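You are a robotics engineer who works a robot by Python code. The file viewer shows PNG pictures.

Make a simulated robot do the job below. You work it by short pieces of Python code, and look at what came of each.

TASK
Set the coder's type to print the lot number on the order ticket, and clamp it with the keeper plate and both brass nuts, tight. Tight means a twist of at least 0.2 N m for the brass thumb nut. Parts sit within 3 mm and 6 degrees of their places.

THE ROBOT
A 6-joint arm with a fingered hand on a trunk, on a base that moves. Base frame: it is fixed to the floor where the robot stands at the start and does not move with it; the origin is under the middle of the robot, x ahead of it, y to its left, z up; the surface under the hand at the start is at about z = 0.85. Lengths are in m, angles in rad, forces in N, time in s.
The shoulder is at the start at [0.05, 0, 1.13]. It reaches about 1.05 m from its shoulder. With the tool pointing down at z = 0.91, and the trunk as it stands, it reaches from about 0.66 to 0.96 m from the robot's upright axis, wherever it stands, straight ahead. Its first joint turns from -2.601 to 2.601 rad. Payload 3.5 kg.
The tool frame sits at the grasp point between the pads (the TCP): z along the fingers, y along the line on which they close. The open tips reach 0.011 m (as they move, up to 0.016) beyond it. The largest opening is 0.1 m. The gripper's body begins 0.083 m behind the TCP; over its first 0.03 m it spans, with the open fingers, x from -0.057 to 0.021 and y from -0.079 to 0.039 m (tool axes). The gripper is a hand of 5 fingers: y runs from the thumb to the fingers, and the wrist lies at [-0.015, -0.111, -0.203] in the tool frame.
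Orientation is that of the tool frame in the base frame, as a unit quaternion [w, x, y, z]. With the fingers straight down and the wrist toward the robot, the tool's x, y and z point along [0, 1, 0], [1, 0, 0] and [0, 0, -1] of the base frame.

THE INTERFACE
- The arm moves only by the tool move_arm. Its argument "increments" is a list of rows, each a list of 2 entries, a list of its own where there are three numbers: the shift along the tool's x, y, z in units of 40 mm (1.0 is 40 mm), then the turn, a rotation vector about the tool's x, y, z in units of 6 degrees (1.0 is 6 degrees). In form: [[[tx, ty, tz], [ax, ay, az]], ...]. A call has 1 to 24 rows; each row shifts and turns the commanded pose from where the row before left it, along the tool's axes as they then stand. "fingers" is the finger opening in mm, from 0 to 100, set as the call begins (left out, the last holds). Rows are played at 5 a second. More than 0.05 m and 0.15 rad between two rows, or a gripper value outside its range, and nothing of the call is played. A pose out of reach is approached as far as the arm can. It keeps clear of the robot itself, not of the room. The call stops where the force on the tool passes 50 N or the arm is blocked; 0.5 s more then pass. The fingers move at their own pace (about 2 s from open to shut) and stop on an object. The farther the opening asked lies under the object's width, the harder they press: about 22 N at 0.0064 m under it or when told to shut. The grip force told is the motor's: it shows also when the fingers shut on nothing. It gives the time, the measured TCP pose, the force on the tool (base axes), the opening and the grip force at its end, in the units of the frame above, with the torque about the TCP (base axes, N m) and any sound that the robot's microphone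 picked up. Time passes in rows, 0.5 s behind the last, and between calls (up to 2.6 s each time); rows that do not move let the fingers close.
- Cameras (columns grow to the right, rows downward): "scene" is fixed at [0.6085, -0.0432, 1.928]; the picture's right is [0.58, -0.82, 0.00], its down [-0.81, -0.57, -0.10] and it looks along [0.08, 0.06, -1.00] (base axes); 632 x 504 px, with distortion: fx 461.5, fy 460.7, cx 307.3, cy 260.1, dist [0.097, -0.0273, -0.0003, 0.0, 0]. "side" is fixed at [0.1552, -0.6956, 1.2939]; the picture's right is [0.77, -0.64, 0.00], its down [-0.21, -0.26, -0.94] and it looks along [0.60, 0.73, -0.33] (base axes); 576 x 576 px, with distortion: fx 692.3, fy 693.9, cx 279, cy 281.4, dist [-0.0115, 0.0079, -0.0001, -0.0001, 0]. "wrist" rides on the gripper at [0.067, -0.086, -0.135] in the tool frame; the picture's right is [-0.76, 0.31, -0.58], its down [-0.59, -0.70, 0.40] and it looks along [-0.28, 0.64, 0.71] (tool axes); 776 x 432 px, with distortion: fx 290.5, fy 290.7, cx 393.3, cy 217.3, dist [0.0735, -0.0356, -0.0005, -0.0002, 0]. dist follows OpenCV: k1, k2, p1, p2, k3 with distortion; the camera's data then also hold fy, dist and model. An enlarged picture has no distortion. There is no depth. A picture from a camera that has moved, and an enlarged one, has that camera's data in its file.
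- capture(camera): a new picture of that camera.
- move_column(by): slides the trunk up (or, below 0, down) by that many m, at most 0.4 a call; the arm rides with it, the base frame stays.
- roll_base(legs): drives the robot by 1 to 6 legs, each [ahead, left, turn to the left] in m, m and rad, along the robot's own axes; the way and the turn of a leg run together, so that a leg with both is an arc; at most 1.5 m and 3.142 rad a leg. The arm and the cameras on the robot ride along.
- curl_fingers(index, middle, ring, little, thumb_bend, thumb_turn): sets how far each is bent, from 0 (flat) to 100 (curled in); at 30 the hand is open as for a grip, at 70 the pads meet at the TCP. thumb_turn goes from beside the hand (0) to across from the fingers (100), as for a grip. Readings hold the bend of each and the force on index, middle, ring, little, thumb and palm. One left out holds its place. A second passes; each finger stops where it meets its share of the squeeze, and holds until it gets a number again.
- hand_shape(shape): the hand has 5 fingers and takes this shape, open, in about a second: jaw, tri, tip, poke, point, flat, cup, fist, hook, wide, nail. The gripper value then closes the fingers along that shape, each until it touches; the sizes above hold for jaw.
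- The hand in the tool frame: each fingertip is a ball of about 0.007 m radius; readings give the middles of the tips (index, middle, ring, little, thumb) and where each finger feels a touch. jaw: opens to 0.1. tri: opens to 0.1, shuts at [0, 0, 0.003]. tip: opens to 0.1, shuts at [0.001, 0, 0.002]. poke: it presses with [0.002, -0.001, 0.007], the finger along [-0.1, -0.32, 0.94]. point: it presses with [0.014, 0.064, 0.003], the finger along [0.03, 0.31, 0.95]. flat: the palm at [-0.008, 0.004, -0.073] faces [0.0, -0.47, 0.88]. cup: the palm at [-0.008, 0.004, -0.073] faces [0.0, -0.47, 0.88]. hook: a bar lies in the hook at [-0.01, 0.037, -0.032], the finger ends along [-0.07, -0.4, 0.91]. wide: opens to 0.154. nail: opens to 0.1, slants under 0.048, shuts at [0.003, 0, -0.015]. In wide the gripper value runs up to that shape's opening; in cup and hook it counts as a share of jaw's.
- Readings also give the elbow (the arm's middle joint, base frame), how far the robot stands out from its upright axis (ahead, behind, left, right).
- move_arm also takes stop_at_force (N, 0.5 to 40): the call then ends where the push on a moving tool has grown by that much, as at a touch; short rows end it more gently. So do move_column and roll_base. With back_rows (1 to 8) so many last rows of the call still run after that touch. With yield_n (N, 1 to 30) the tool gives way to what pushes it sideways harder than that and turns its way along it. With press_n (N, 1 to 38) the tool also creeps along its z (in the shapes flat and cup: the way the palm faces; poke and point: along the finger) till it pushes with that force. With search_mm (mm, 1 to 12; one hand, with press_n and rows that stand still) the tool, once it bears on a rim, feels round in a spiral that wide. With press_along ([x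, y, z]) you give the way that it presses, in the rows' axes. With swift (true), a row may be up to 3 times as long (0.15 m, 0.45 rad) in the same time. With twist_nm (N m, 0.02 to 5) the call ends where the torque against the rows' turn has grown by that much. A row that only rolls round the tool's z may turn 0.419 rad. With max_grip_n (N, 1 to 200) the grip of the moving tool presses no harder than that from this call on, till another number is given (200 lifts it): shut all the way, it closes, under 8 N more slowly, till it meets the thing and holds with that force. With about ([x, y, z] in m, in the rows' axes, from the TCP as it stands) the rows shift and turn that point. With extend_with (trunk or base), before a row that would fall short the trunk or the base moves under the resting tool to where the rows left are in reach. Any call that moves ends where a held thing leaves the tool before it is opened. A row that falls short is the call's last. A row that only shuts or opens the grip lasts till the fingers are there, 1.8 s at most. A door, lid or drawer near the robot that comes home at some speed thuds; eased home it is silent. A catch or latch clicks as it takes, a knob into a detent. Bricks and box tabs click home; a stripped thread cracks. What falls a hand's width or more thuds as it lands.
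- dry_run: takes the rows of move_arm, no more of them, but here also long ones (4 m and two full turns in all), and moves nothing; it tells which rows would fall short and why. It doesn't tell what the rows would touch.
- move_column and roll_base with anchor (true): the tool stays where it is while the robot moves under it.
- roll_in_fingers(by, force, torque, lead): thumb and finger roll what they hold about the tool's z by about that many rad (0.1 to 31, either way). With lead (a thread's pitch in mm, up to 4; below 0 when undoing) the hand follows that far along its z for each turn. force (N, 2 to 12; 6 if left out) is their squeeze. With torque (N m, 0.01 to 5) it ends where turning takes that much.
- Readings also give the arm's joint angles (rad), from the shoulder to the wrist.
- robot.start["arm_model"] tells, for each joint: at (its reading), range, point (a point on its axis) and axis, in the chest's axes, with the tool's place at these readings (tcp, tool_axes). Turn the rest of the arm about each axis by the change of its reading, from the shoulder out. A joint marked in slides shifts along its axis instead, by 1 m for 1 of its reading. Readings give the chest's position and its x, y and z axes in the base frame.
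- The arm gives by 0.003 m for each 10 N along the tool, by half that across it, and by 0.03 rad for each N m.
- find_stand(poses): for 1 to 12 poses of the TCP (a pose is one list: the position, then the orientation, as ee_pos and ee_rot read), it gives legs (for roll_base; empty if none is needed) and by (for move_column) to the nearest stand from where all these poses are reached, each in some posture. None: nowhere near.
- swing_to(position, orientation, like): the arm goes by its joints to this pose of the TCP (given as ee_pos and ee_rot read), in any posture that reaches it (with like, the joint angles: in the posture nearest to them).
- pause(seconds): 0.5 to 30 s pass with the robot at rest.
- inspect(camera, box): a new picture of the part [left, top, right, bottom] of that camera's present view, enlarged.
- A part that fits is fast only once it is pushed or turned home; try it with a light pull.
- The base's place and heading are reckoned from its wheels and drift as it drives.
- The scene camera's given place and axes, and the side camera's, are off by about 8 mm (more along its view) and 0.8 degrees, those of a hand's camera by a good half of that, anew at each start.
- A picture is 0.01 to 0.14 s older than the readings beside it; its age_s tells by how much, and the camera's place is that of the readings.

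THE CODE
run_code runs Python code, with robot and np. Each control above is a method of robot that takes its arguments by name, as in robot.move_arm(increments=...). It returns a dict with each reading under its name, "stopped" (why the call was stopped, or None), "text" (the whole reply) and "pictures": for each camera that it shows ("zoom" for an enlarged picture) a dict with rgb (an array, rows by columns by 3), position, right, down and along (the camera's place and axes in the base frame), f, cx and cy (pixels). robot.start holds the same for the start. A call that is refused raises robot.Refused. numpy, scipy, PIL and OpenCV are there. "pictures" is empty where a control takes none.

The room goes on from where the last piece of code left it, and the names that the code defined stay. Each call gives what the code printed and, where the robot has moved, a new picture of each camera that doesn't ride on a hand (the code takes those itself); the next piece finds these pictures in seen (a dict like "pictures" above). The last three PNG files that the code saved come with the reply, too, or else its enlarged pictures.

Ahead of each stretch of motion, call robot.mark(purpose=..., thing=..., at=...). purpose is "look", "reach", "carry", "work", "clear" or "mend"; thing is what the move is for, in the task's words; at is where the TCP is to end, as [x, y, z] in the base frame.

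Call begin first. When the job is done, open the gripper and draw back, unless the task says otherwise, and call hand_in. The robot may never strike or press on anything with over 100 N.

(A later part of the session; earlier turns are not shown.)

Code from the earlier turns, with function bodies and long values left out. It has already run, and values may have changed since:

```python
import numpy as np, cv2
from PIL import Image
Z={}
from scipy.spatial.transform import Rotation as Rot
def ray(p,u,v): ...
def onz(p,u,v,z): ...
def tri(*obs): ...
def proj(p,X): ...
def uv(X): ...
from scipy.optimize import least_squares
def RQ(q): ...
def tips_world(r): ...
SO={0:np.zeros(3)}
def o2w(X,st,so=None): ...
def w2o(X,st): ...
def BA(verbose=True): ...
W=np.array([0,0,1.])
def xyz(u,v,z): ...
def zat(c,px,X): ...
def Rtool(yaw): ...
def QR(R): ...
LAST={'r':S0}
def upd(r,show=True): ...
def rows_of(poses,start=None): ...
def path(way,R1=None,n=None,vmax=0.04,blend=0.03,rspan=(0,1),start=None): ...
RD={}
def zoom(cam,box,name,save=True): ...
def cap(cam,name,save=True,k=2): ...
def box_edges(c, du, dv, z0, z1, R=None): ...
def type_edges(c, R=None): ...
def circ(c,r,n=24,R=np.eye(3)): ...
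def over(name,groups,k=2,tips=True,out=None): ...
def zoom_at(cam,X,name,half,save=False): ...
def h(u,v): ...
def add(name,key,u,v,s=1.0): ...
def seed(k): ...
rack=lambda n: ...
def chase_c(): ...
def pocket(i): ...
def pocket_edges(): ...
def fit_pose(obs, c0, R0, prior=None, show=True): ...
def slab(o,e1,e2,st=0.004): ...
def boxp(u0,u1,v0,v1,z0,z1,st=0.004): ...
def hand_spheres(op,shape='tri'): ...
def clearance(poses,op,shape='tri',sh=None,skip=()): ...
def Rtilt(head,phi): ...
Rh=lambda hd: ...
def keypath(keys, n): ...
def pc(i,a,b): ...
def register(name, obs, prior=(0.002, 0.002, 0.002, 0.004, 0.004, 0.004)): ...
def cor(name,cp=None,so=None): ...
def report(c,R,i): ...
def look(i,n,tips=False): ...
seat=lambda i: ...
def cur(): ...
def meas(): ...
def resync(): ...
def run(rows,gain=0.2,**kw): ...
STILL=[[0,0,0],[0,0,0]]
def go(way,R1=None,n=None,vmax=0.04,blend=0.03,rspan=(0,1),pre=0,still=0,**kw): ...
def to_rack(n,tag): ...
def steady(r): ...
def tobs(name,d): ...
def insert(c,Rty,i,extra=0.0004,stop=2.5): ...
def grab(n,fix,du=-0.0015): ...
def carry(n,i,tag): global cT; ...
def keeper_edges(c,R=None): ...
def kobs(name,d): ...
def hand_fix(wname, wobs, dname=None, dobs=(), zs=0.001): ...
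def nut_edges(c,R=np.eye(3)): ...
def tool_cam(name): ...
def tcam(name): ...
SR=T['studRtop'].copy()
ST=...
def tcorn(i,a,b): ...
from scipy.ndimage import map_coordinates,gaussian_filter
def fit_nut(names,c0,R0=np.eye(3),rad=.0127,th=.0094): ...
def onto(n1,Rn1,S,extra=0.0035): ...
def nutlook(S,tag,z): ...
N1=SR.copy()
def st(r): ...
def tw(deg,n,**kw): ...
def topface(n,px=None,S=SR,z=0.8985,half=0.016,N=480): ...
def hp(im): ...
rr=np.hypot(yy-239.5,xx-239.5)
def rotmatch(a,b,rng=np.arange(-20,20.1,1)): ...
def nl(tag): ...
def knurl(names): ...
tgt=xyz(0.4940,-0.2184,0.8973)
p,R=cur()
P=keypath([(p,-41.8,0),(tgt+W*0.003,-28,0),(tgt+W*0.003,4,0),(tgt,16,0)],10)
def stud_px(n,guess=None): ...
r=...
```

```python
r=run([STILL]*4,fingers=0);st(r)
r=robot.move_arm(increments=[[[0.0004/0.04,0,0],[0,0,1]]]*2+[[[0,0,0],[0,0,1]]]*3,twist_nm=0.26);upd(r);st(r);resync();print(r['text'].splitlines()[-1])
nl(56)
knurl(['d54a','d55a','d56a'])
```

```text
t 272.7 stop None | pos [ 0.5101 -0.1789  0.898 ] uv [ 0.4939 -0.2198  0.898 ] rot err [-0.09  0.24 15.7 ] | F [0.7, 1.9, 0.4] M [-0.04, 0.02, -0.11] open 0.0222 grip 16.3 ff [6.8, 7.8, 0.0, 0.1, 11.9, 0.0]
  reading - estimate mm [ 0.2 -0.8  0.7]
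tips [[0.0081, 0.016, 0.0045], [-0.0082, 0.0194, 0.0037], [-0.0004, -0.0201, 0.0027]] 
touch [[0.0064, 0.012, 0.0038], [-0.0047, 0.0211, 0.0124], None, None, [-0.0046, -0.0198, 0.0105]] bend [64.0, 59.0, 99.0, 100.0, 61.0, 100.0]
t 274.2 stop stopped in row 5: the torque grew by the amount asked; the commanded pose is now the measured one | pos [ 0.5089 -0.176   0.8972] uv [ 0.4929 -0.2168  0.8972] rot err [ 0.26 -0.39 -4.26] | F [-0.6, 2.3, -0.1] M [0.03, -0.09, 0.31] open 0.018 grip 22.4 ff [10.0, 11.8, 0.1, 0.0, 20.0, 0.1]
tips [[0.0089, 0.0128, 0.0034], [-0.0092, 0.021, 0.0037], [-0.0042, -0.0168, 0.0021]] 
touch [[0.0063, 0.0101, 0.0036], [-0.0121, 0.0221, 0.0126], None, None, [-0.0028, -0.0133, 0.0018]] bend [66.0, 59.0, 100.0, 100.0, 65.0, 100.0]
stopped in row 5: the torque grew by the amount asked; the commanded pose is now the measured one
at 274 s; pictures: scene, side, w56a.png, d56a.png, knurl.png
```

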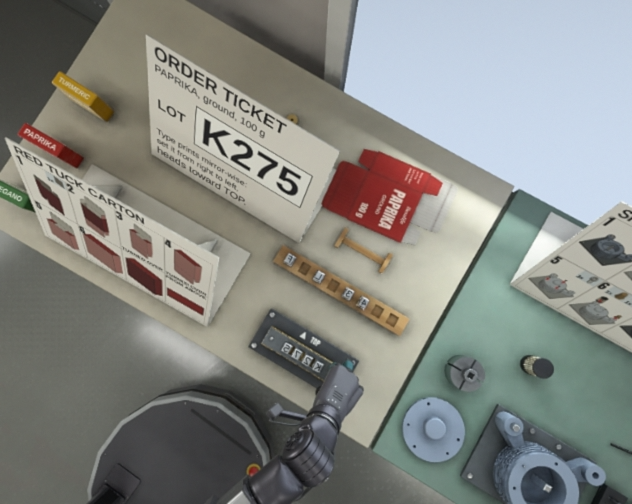

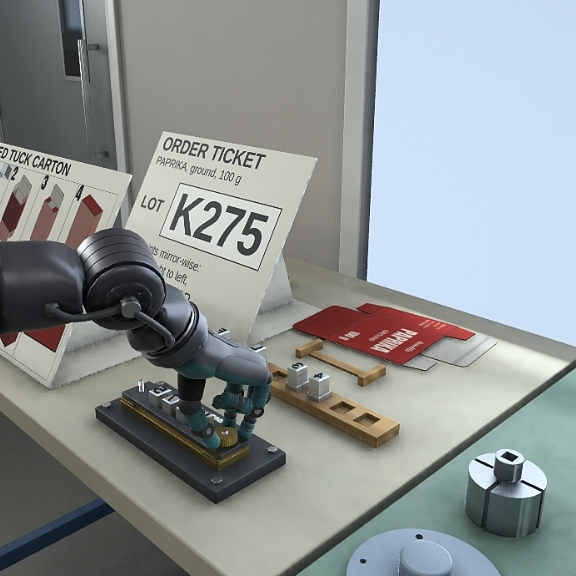

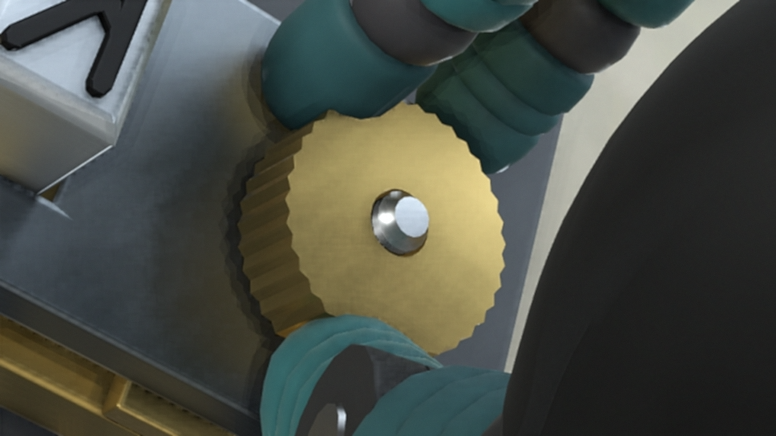

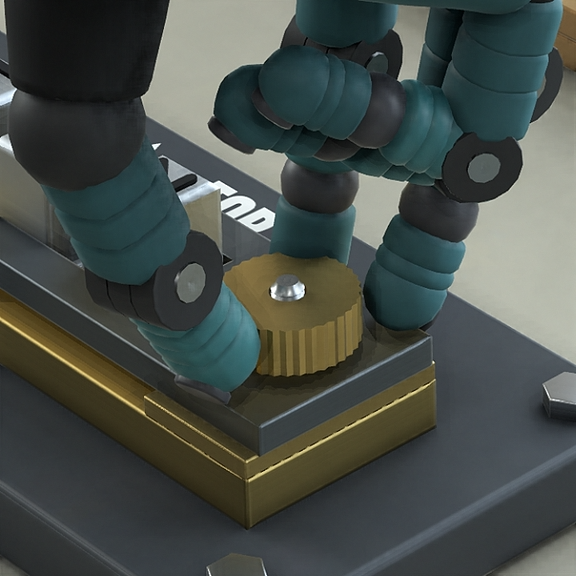

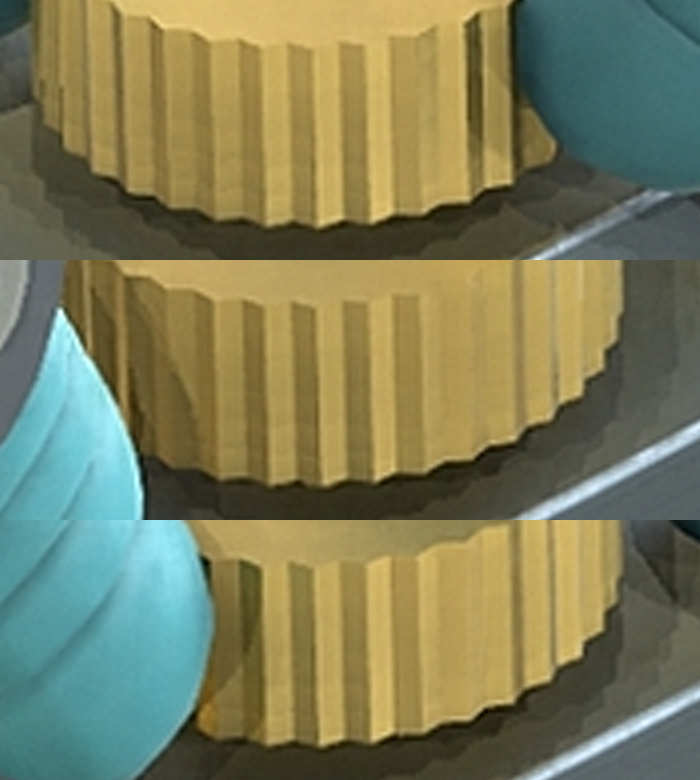

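```python
r=robot.move_arm(increments=[[[0,0,-0.0016/0.04],[0,0,0]],STILL,STILL]);upd(r);st(r);resync()
```

```text
t 275.2 stop None | pos [ 0.5126 -0.1723  0.8964] uv [ 0.4969 -0.2134  0.8964] rot err [ 0.5  -0.3  -4.26] | F [9.4, 11.1, -2.2] M [-0.02, -0.1, 0.06] open 0.0154 grip 21.8 ff [7.4, 9.2, 0.1, 0.0, 15.4, 0.0]
tips [[0.008, 0.0083, 0.0013], [-0.0103, 0.0178, 0.0039], [0.0121, 0.002, -0.0051]] 
touch [[0.0069, 0.0038, 0.0025], [-0.0139, 0.0175, 0.0123], None, None, [0.0068, -0.0008, 0.0022]] bend [70.0, 62.0, 100.0, 100.0, 77.0, 96.0]
at 275 s; pictures: scene, side
```

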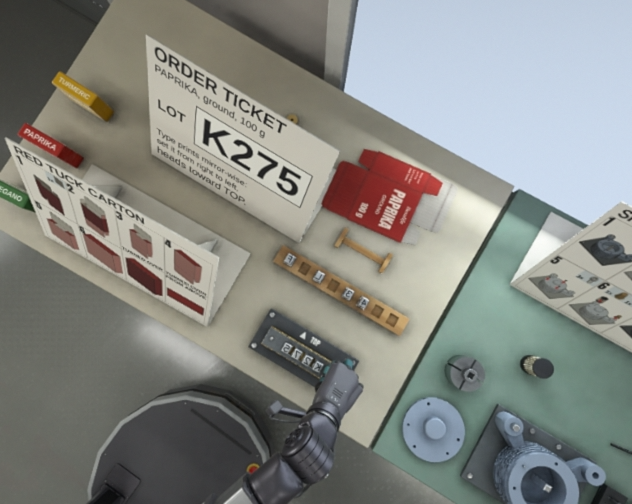

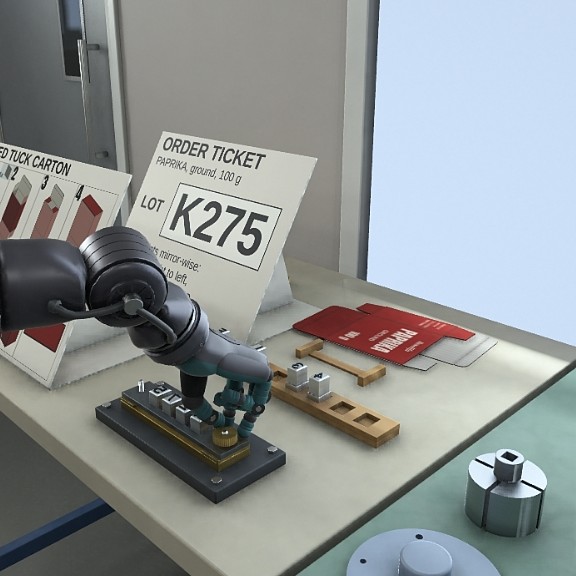

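```python
nl(57)
knurl(['d55a','d56a','d57a'])
```

```text
at 275 s; pictures: w57a.png, d57a.png, knurl.png
```

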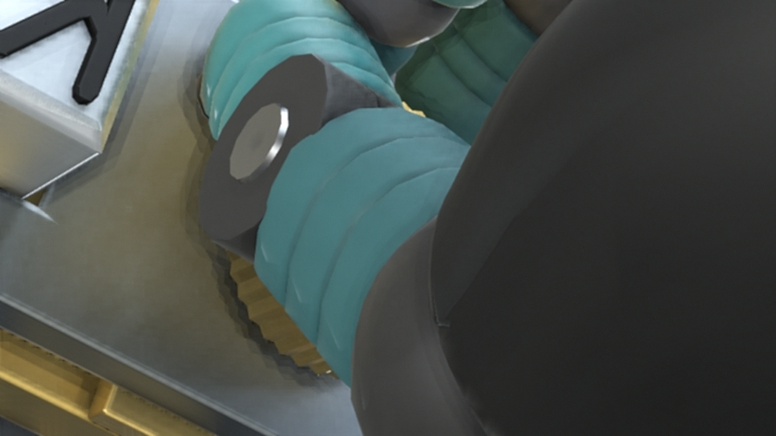

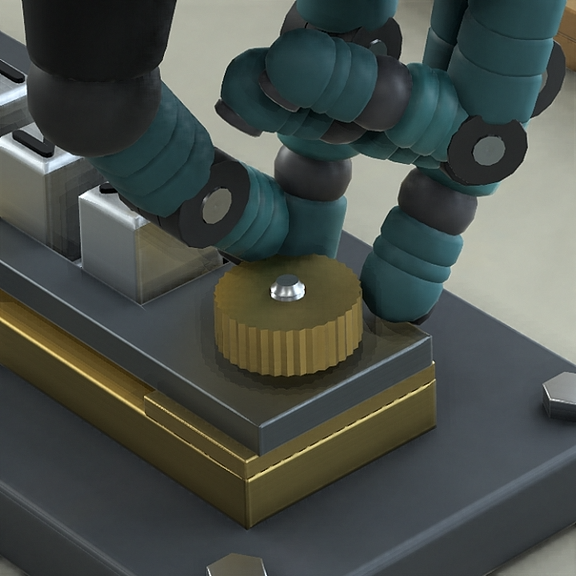

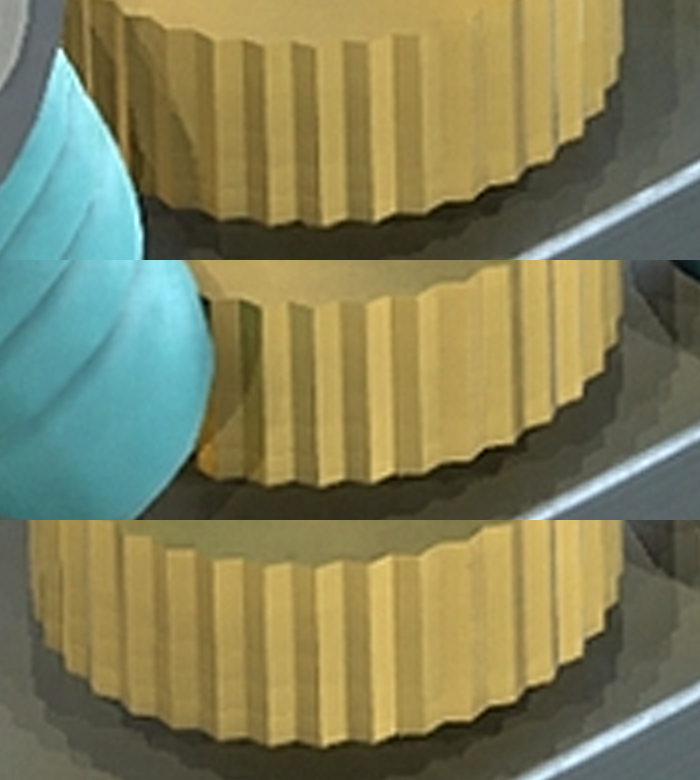

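```python
PX={'w47a':(798/2,440/2),'w48a':(393,220),'w49a':(409,212),'w50a':(415,219),'w51a':(395,207),'w52a':(403,210),'w53a':(406,216),'w54a':(403,224),'w55a':(406,217),'w56a':(412,216)}
def polar(n,s1=2.5,s2=9):
    f=topface(n,PX[n]).astype(float)
    m=cv2.erode(((f[...,0]-f[...,2]>35)&(rr>62)&(rr<182)).astype(np.uint8),np.ones((9,9))).astype(float)
    g_=np.log(f[...,:2].mean(2)+1)
    nb=lambda s:gaussian_filter(g_*m,s)/(gaussian_filter(m,s)+1e-6)
    d=nb(s1)-nb(s2)
    m2=cv2.erode(m,np.ones((13,13)))
    d=d/np.sqrt(gaussian_filter(d*d*m2,25)/(gaussian_filter(m2,25)+1e-6)+1e-8)
    return d*m2,m2
def rm(a,b,rng=np.arange(-30,91,1.)):
    (da,ma),(db,mb)=polar(a),polar(b);res=[]
    for t in rng:
        best=-1
        for dx in(-3,0,3):
          for dy in(-3,0,3):
            M=cv2.getRotationMatrix2D((239.5,239.5),-t,1);M[:,2]+=[dx,dy]
            w_=cv2.warpAffine(da,M,(480,480));m=(cv2.warpAffine(ma,M,(480,480))>.99)&(mb>0)
            best=max(best,np.corrcoef(w_[m],db[m])[0,1])
        res.append(best)
    res=np.array(res);pk=[j for j in np.argsort(-res) if 0<j<len(res)-1 and res[j]>=res[j-1] and res[j]>=res[j+1]][:4]
    print(a,b,[(rng[j],round(res[j],2)) for j in pk])
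for a,b in(('w47a','w48a'),('w47a','w55a'),('w48a','w55a'),('w48a','w49a'),('w49a','w50a'),('w50a','w51a'),('w51a','w52a'),('w52a','w53a'),('w53a','w54a'),('w55a','w56a'),('w50a','w56a')): rm(a,b)
Image.fromarray(np.vstack([np.hstack([np.clip(128+45*polar(n)[0],0,255) for n in row]) for row in(('w47a','w48a','w49a','w50a'),('w51a','w52a','w55a','w56a'))]).astype(np.uint8)).save('tops.png')
```

```text
w47a w48a [(np.float64(25.0), np.float64(0.09)), (np.float64(-6.0), np.float64(0.09)), (np.float64(42.0), np.float64(0.08)), (np.float64(76.0), np.float64(0.07))]
w47a w55a [(np.float64(-5.0), np.float64(0.15)), (np.float64(-14.0), np.float64(0.1)), (np.float64(31.0), np.float64(0.08)), (np.float64(9.0), np.float64(0.07))]
w48a w55a [(np.float64(41.0), np.float64(0.12)), (np.float64(13.0), np.float64(0.1)), (np.float64(-12.0), np.float64(0.06)), (np.float64(26.0), np.float64(0.06))]
w48a w49a [(np.float64(-19.0), np.float64(0.12)), (np.float64(5.0), np.float64(0.11)), (np.float64(-24.0), np.float64(0.09)), (np.float64(84.0), np.float64(0.07))]
w49a w50a [(np.float64(1.0), np.float64(0.15)), (np.float64(-21.0), np.float64(0.09)), (np.float64(24.0), np.float64(0.08)), (np.float64(30.0), np.float64(0.08))]
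w50a w51a [(np.float64(15.0), np.float64(0.11)), (np.float64(24.0), np.float64(0.09)), (np.float64(33.0), np.float64(0.09)), (np.float64(27.0), np.float64(0.09))]
w51a w52a [(np.float64(4.0), np.float64(0.27)), (np.float64(-28.0), np.float64(0.15)), (np.float64(24.0), np.float64(0.15)), (np.float64(-22.0), np.float64(0.14))]
w52a w53a [(np.float64(6.0), np.float64(0.19)), (np.float64(16.0), np.float64(0.11)), (np.float64(41.0), np.float64(0.1)), (np.float64(46.0), np.float64(0.1))]
w53a w54a [(np.float64(-11.0), np.float64(0.2)), (np.float64(14.0), np.float64(0.12)), (np.float64(-29.0), np.float64(0.1)), (np.float64(68.0), np.float64(0.09))]
w55a w56a [(np.float64(62.0), np.float64(0.11)), (np.float64(59.0), np.float64(0.11)), (np.float64(70.0), np.float64(0.09)), (np.float64(10.0), np.float64(0.09))]
w50a w56a [(np.float64(11.0), np.float64(0.12)), (np.float64(1.0), np.float64(0.11)), (np.float64(26.0), np.float64(0.07)), (np.float64(58.0), np.float64(0.07))]
at 275 s; pictures: tops.png
```

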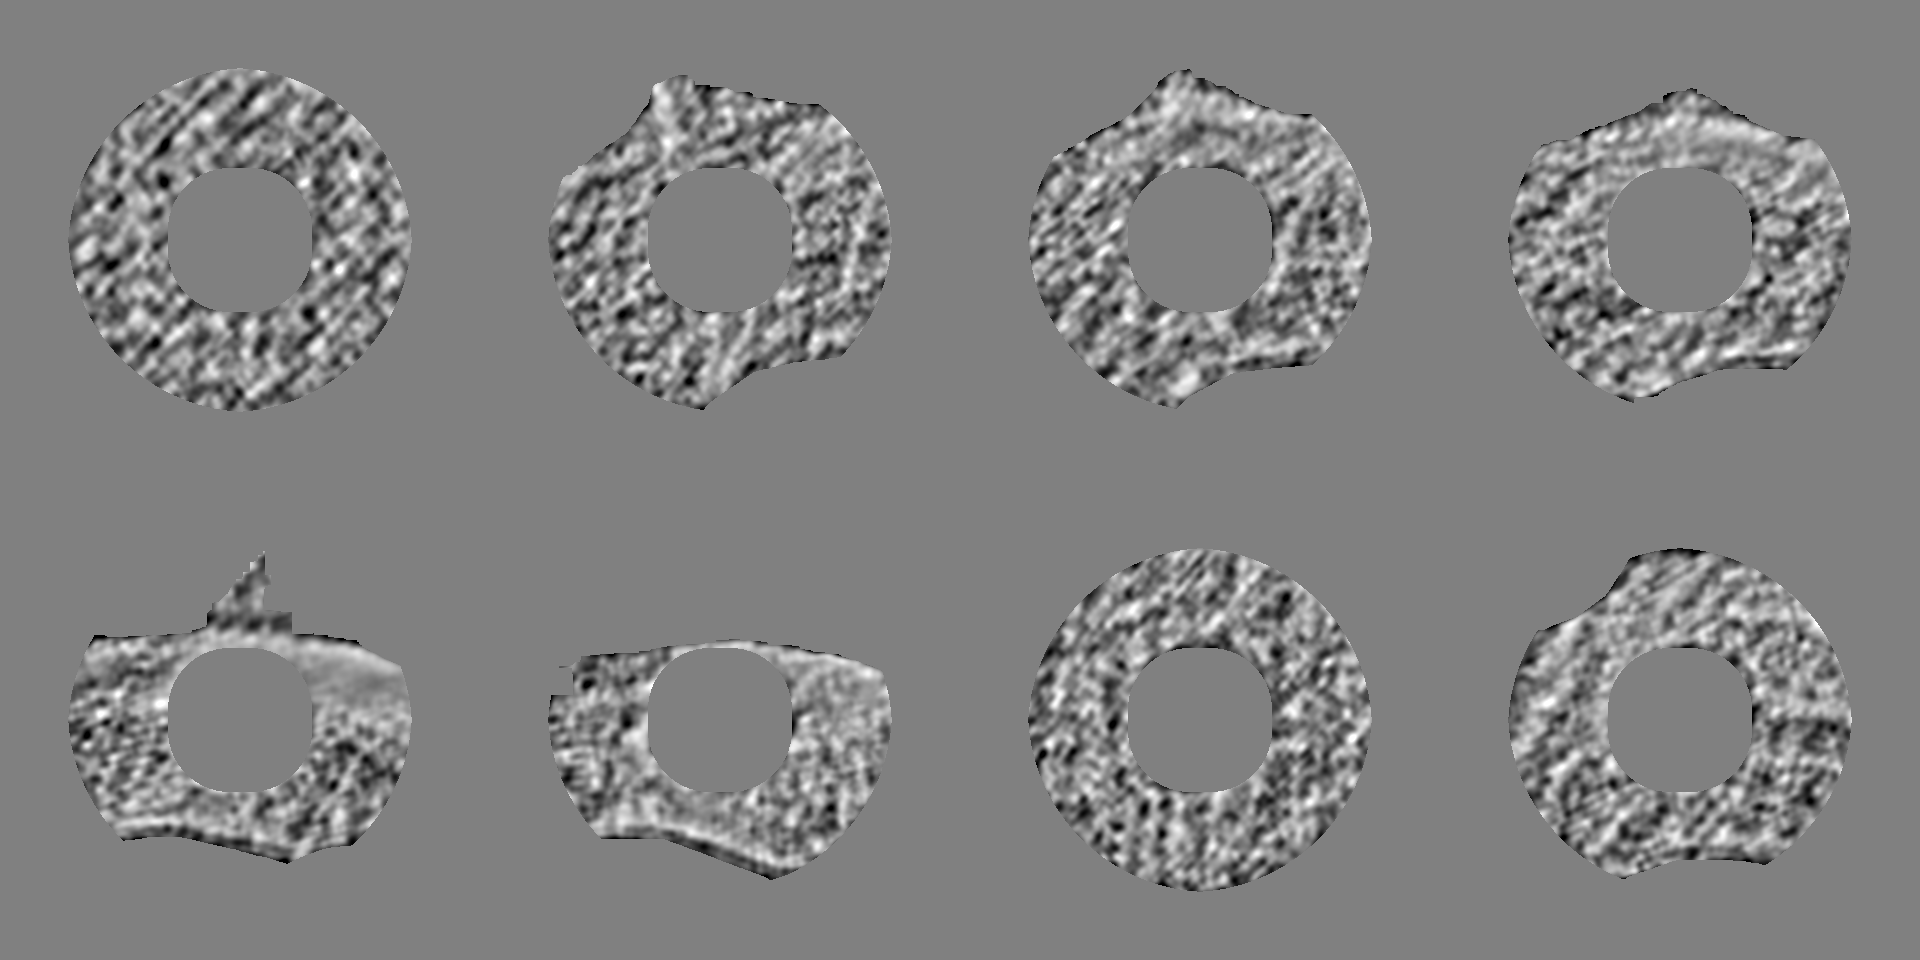

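```python
tgt=xyz(0.4945,-0.2200,0.8986)
robot.mark(purpose='mend',thing='brass thumb nut',at=list(map(float,tgt)))
p,R=cur()
P=keypath([(p,-4.3,0),((p+tgt)/2+W*0.006,-2,0),(tgt+W*0.004,9,0),(tgt,14,0)],7)
r=run([STILL]*2+rows_of(P)+[STILL],fingers=37)
nl(58)
knurl(['d56a','d57a','d58a'])
print(r['joint angles'])
```

```text
t 280.0 stop None | pos [ 0.5079 -0.1835  0.8993] uv [ 0.4913 -0.2242  0.8993] rot err [-0.34  0.31 13.41] | F [0.2, 0.6, 0.2] M [0.0, 0.02, 0.0] open 0.0379 grip 0.1 ff [0.0, 0.0, 0.1, 0.0, 0.0, 0.0]
  (estimate reset)
[0.34, 1.524, 0.0, 0.068, 0.431, -1.033, -0.785]
at 280 s; pictures: scene, side, w58a.png, d58a.png, knurl.png
```

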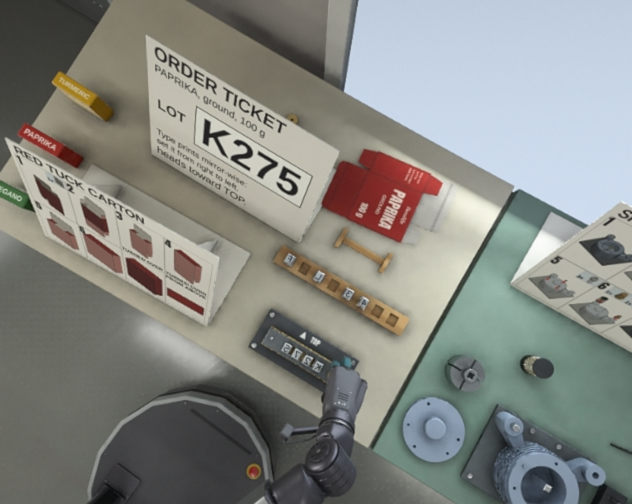

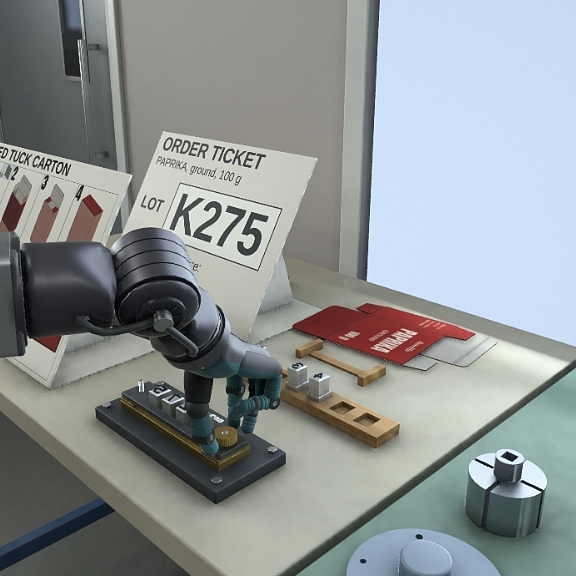

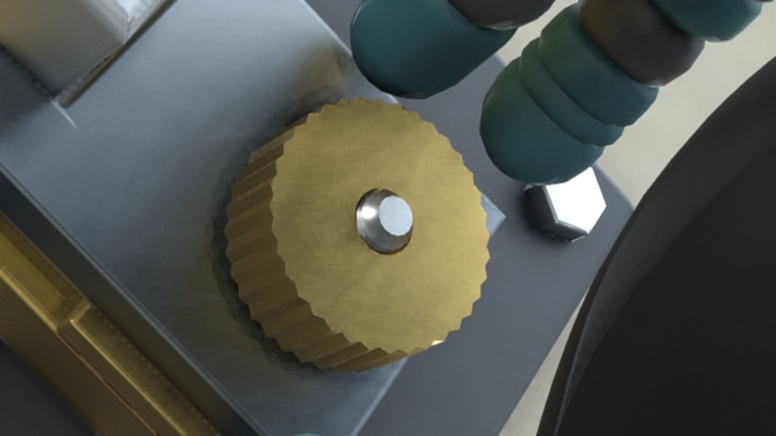

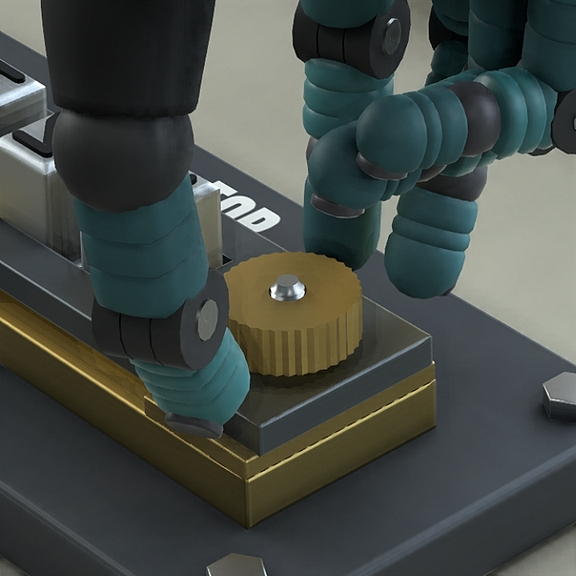

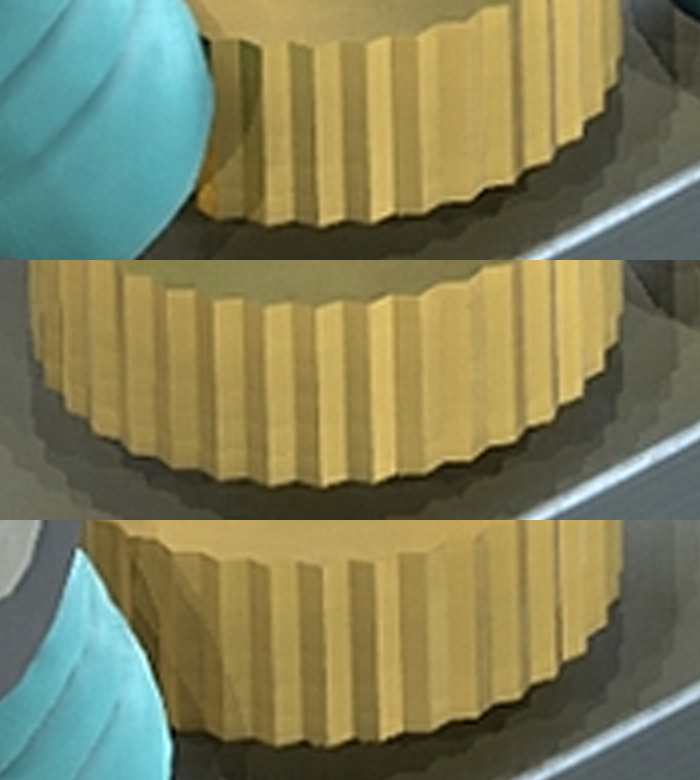

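```python
c=onz(tcam('w58a'),395,214,-0.0015);print('stud in tool mm',(1000*c).round(2))
d=c-np.array([0.0006,0.0002,0]);d[2]=0.0006
r=run([[list(d/2/0.04),[0,0,0]]]*2+[STILL])
cap('wrist','wcur',save=False);zoom_at('wrist',N1,'w59a',65,save=True);zoom_at('side',N1,'d59a',48,save=True)
print(r['joint angles'])
```

```text
stud in tool mm [ 4.8   2.25 -1.5 ]
t 280.7 stop None | pos [ 0.5085 -0.1773  0.9001] uv [ 0.4924 -0.218   0.9001] rot err [-0.34  0.31 13.32] | F [0.3, 0.2, -0.7] M [0.0, 0.04, -0.01] open 0.0379 grip 0.1 ff [0.0, 0.1, 0.0, 0.0, 0.1, 0.0]
  reading - estimate mm [0.1 1.6 1.4]
[0.33, 1.522, 0.0, 0.068, 0.426, -1.028, -0.775]
at 281 s; pictures: scene, side, w59a.png, d59a.png
```

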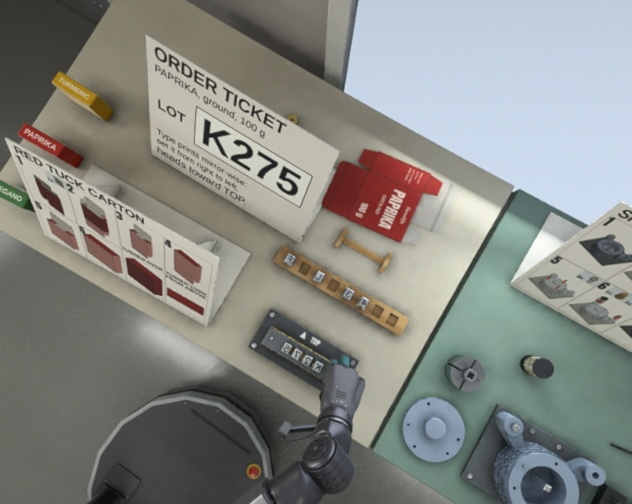

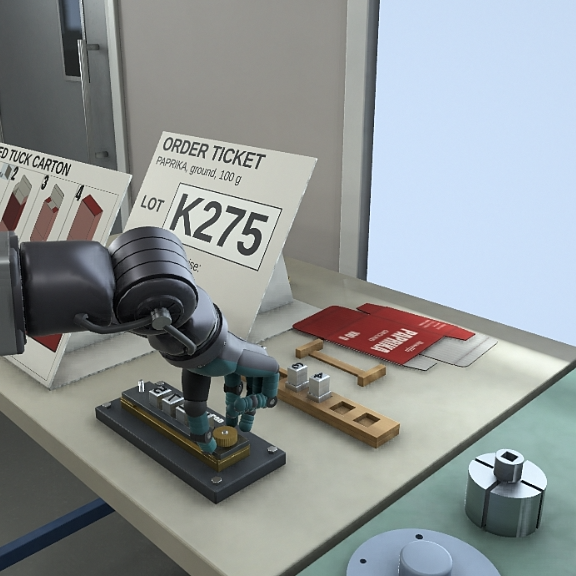

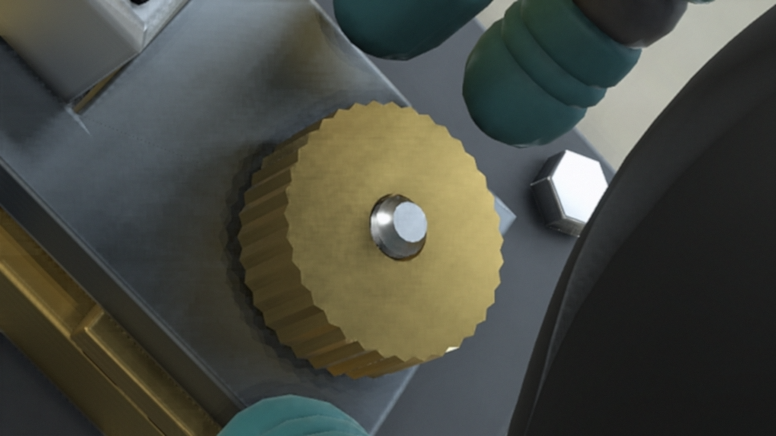

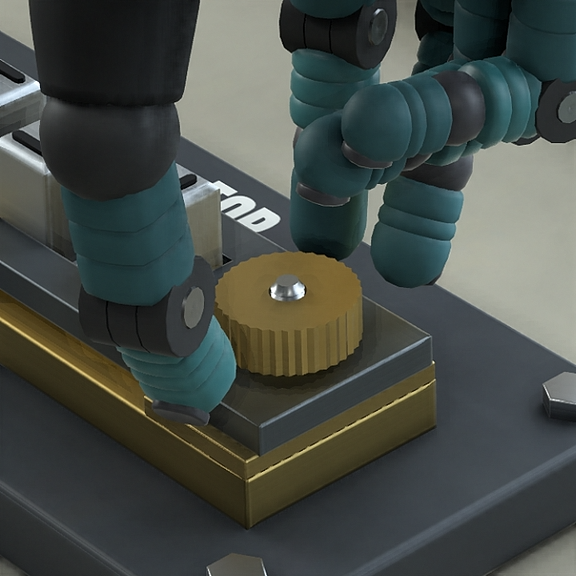

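```python
def tipfit(dn,seed):
    # centre of a fingertip ball from clicks
    return seed
def hand_true(wn,wpx,dn,dobs):
    r=RD[wn];R=RQ(r['ee_rot']);Rw=Rot.from_rotvec([0,0,SO[ST][2]]).as_matrix()@R;ct=tcam(wn);cd=cor(dn)
    def f(p):
        e=[proj(ct,Rw.T@(SR-p))[0]-wpx]
        e+=[(proj(cd,p+Rw@np.array(L))[0]-px)/1.5 for L,px in dobs]
        return np.concatenate(e)
    s=least_squares(f,o2w(r['ee_pos'],ST),x_scale=.001);print(wn,'TCP uv',uv(s.x),'stud in tool',(1000*Rw.T@(SR-s.x)).round(2),s.fun.round(1));return s.x
# middle and index tip balls (centre = bottom - 37 px) as read in the side pictures
hand_true('w55a',(406,217),'d55a',[([-0.0085,0.0268,0.004],(408,260))])
hand_true('w58a',(395,214),'d58a',[([-0.0085,0.0262,0.004],(424,259))])
hand_true('w59a',(409,220),'d59a',[([-0.0085,0.0262,0.004],(410,249))])
hand_true('w48a',(393,220),'d48a',[([-0.0091,0.0135,0.0035],(385,287))])
```

```text
w55a TCP uv [ 0.4945 -0.2183  0.8975] stud in tool [ 0.06  0.71 -3.01] [ 0.5 -0.3  1.1 -1.2]
w58a TCP uv [ 0.493  -0.2227  0.9007] stud in tool [4.11 3.24 0.17] [-0.4  0.3 -1.   1. ]
w59a TCP uv [ 0.4943 -0.2177  0.9001] stud in tool [-0.54  0.8  -0.4 ] [-0.3  0.2 -0.6  0.6]
w48a TCP uv [ 0.4966 -0.2186  0.8976] stud in tool [ 0.88 -1.22 -2.87] [-0.3  0.2 -0.8  0.8]
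at 281 s; pictures: none, as the robot has not moved
```

```python
robot.mark(purpose='work',thing='brass thumb nut',at=list(map(float,xyz(0.4935,-0.2195,0.8984))))
r=run([[[-0.001/0.04,0.0003/0.04,0.0016/0.04],[0,0,0]]])
r=run([STILL]*5,fingers=0);st(r)
nl(60);knurl(['d58a','d59a','d60a'])
```

```text
t 281.4 stop None | pos [ 0.5104 -0.1795  0.8992] uv [ 0.4941 -0.2204  0.8992] rot err [-0.26  0.4  13.32] | F [-0.4, 0.2, -0.6] M [-0.01, 0.01, 0.0] open 0.0379 grip 0.1 ff [0.0, 0.1, 0.0, 0.0, 0.0, 0.1]
  reading - estimate mm [ 1.3 -0.2  1.8]
t 283.7 stop None | pos [ 0.5102 -0.1793  0.8991] uv [ 0.4939 -0.2202  0.8991] rot err [-0.26  0.4  13.32] | F [0.9, 0.7, -0.1] M [0.03, -0.01, -0.01] open 0.0153 grip 21.8 ff [12.3, 10.7, 0.0, 0.1, 20.4, 0.0]
  reading - estimate mm [0.8 0.1 1.4]
tips [[0.0101, 0.0146, 0.0043], [-0.0081, 0.0143, 0.0035], [0.0006, -0.0149, 0.0034]] 
touch [[0.0078, 0.0128, 0.0041], [-0.0066, 0.0111, 0.0026], None, None, [0.0003, -0.0104, 0.0029]] bend [63.0, 64.0, 100.0, 100.0, 63.0, 100.0]
at 284 s; pictures: scene, side, w60a.png, d60a.png, knurl.png
```

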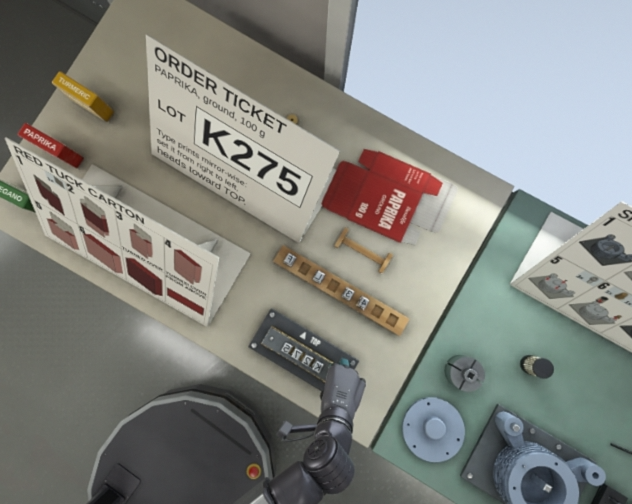

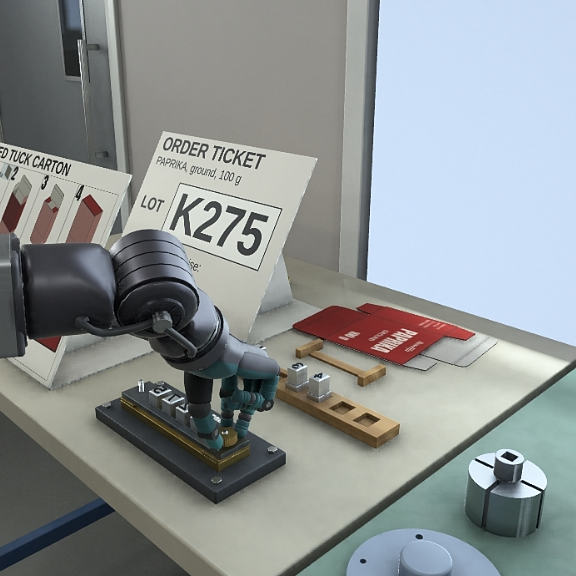

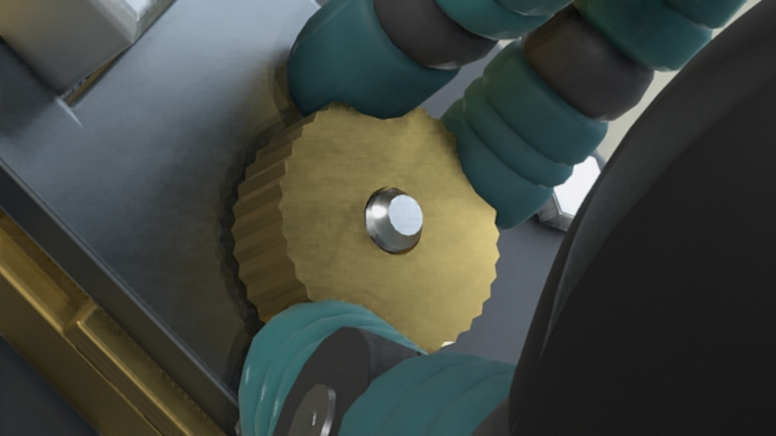

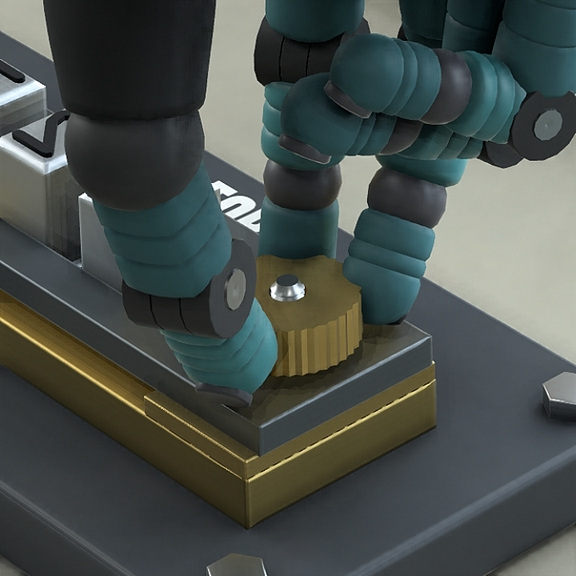

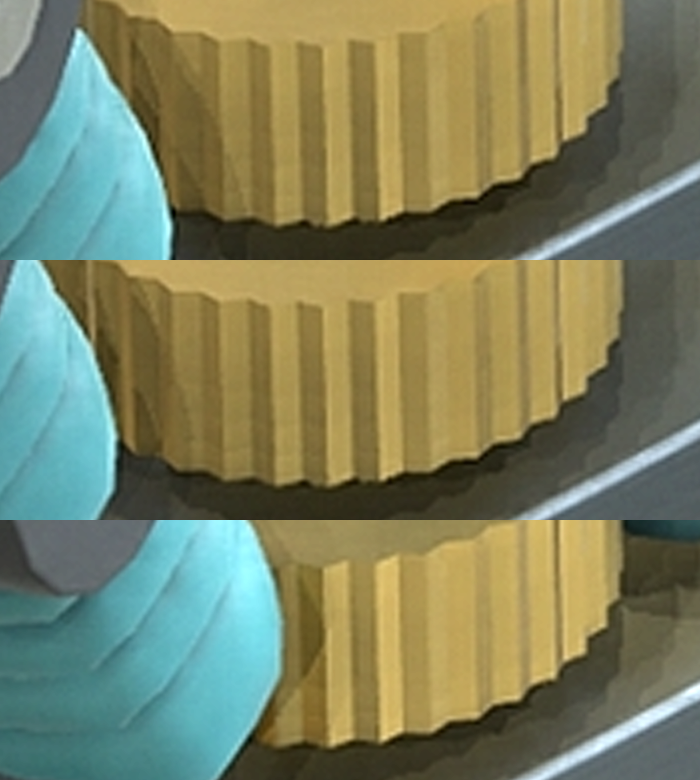

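```python
r=run([[[0,-0.0012/0.04,0],[0,0,3.25/6]]]*2+[[[0,0,0],[0,0,3.25/6]]]*2+[STILL],twist_nm=0.33);st(r)
nl(61);knurl(['d59a','d60a','d61a'])
```

```text
t 284.9 stop None | pos [ 0.5077 -0.1793  0.8993] uv [ 0.4915 -0.22    0.8993] rot err [-0.07 -0.25  0.61] | F [5.4, 4.0, 0.1] M [0.04, -0.04, 0.14] open 0.0133 grip 22.1 ff [14.5, 15.0, 0.1, 0.1, 18.9, 0.0]
  reading - estimate mm [0.5 0.8 1.3]
tips [[0.0107, 0.015, 0.0036], [-0.0069, 0.0175, 0.0043], [-0.0035, -0.0145, 0.0025]] 
touch [[0.0085, 0.0121, 0.0038], [-0.0054, 0.0135, 0.0038], None, None, [-0.0014, -0.0097, 0.0018]] bend [62.0, 62.0, 100.0, 100.0, 65.0, 100.0]
at 285 s; pictures: scene, side, w61a.png, d61a.png, knurl.png
```

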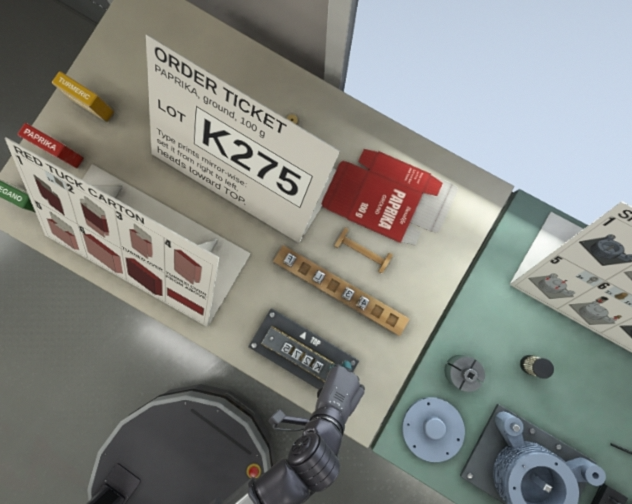

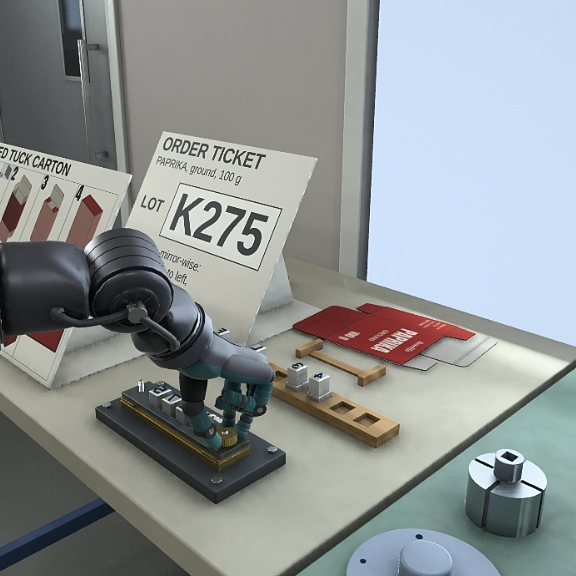

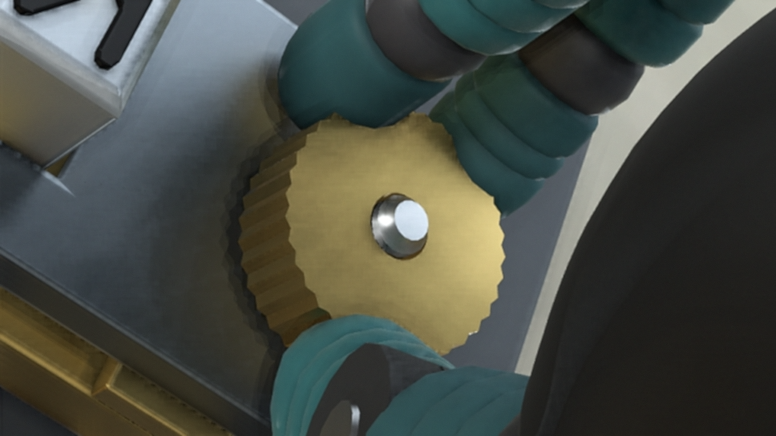

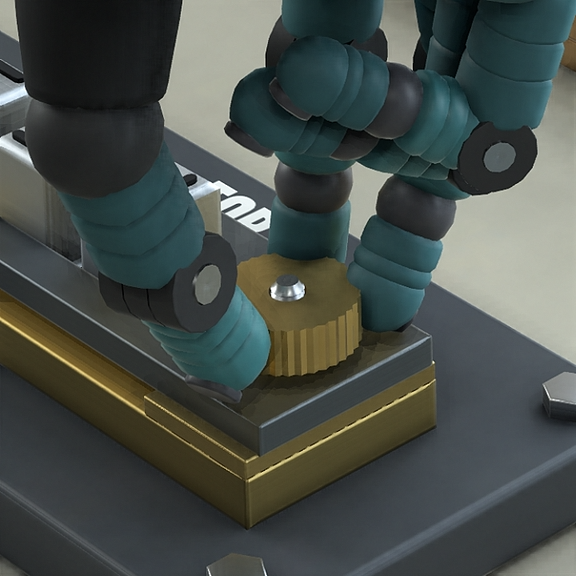

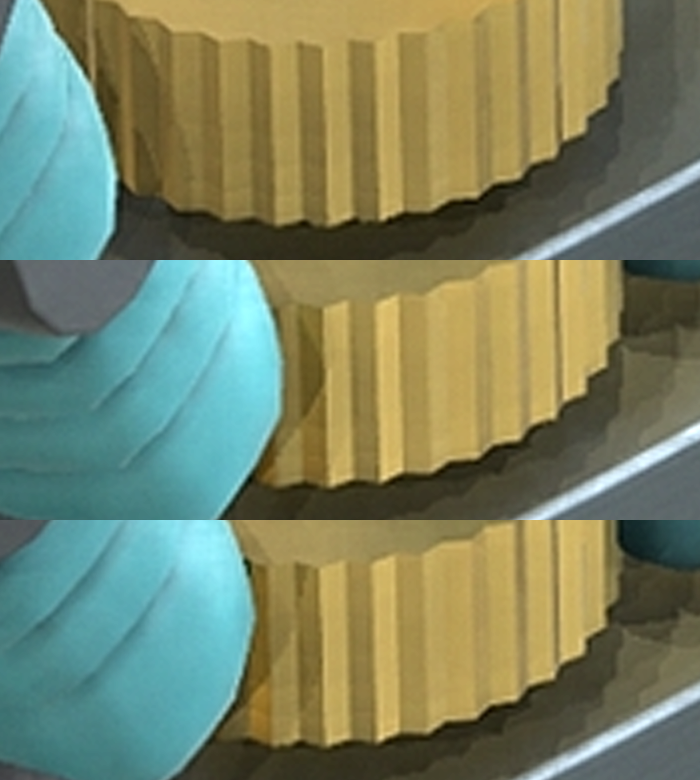

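```python
print((1000*onz(tcam('w60a'),405,213,-0.002)).round(2),(1000*onz(tcam('w61a'),411,220,-0.002)).round(2))
r=run([[[0.0007/0.04,-0.0003/0.04,0],[0,0,2.5/6]]]*3+[STILL],twist_nm=0.2);st(r)
nl(62);knurl(['d60a','d61a','d62a'])
```

```text
[ 0.46  1.21 -2.  ] [ 0.07  2.   -2.  ]
t 285.9 stop None | pos [ 0.507  -0.1793  0.8983] uv [ 0.4908 -0.2199  0.8983] rot err [-0.25  0.07 -6.6 ] | F [7.3, -1.1, 0.3] M [0.02, -0.05, 0.19] open 0.013 grip 22.2 ff [18.5, 12.1, 0.0, 0.0, 19.4, 0.0]
  reading - estimate mm [ 0.5 -1.5  0. ]
tips [[0.0107, 0.015, 0.0036], [-0.0102, 0.0155, 0.0036], [-0.0027, -0.0143, 0.002]] 
touch [[0.0082, 0.0128, 0.0044], [-0.0067, 0.0133, 0.0036], None, None, [-0.0013, -0.01, 0.0016]] bend [62.0, 63.0, 100.0, 100.0, 65.0, 100.0]
at 286 s; pictures: scene, side, w62a.png, d62a.png, knurl.png
```

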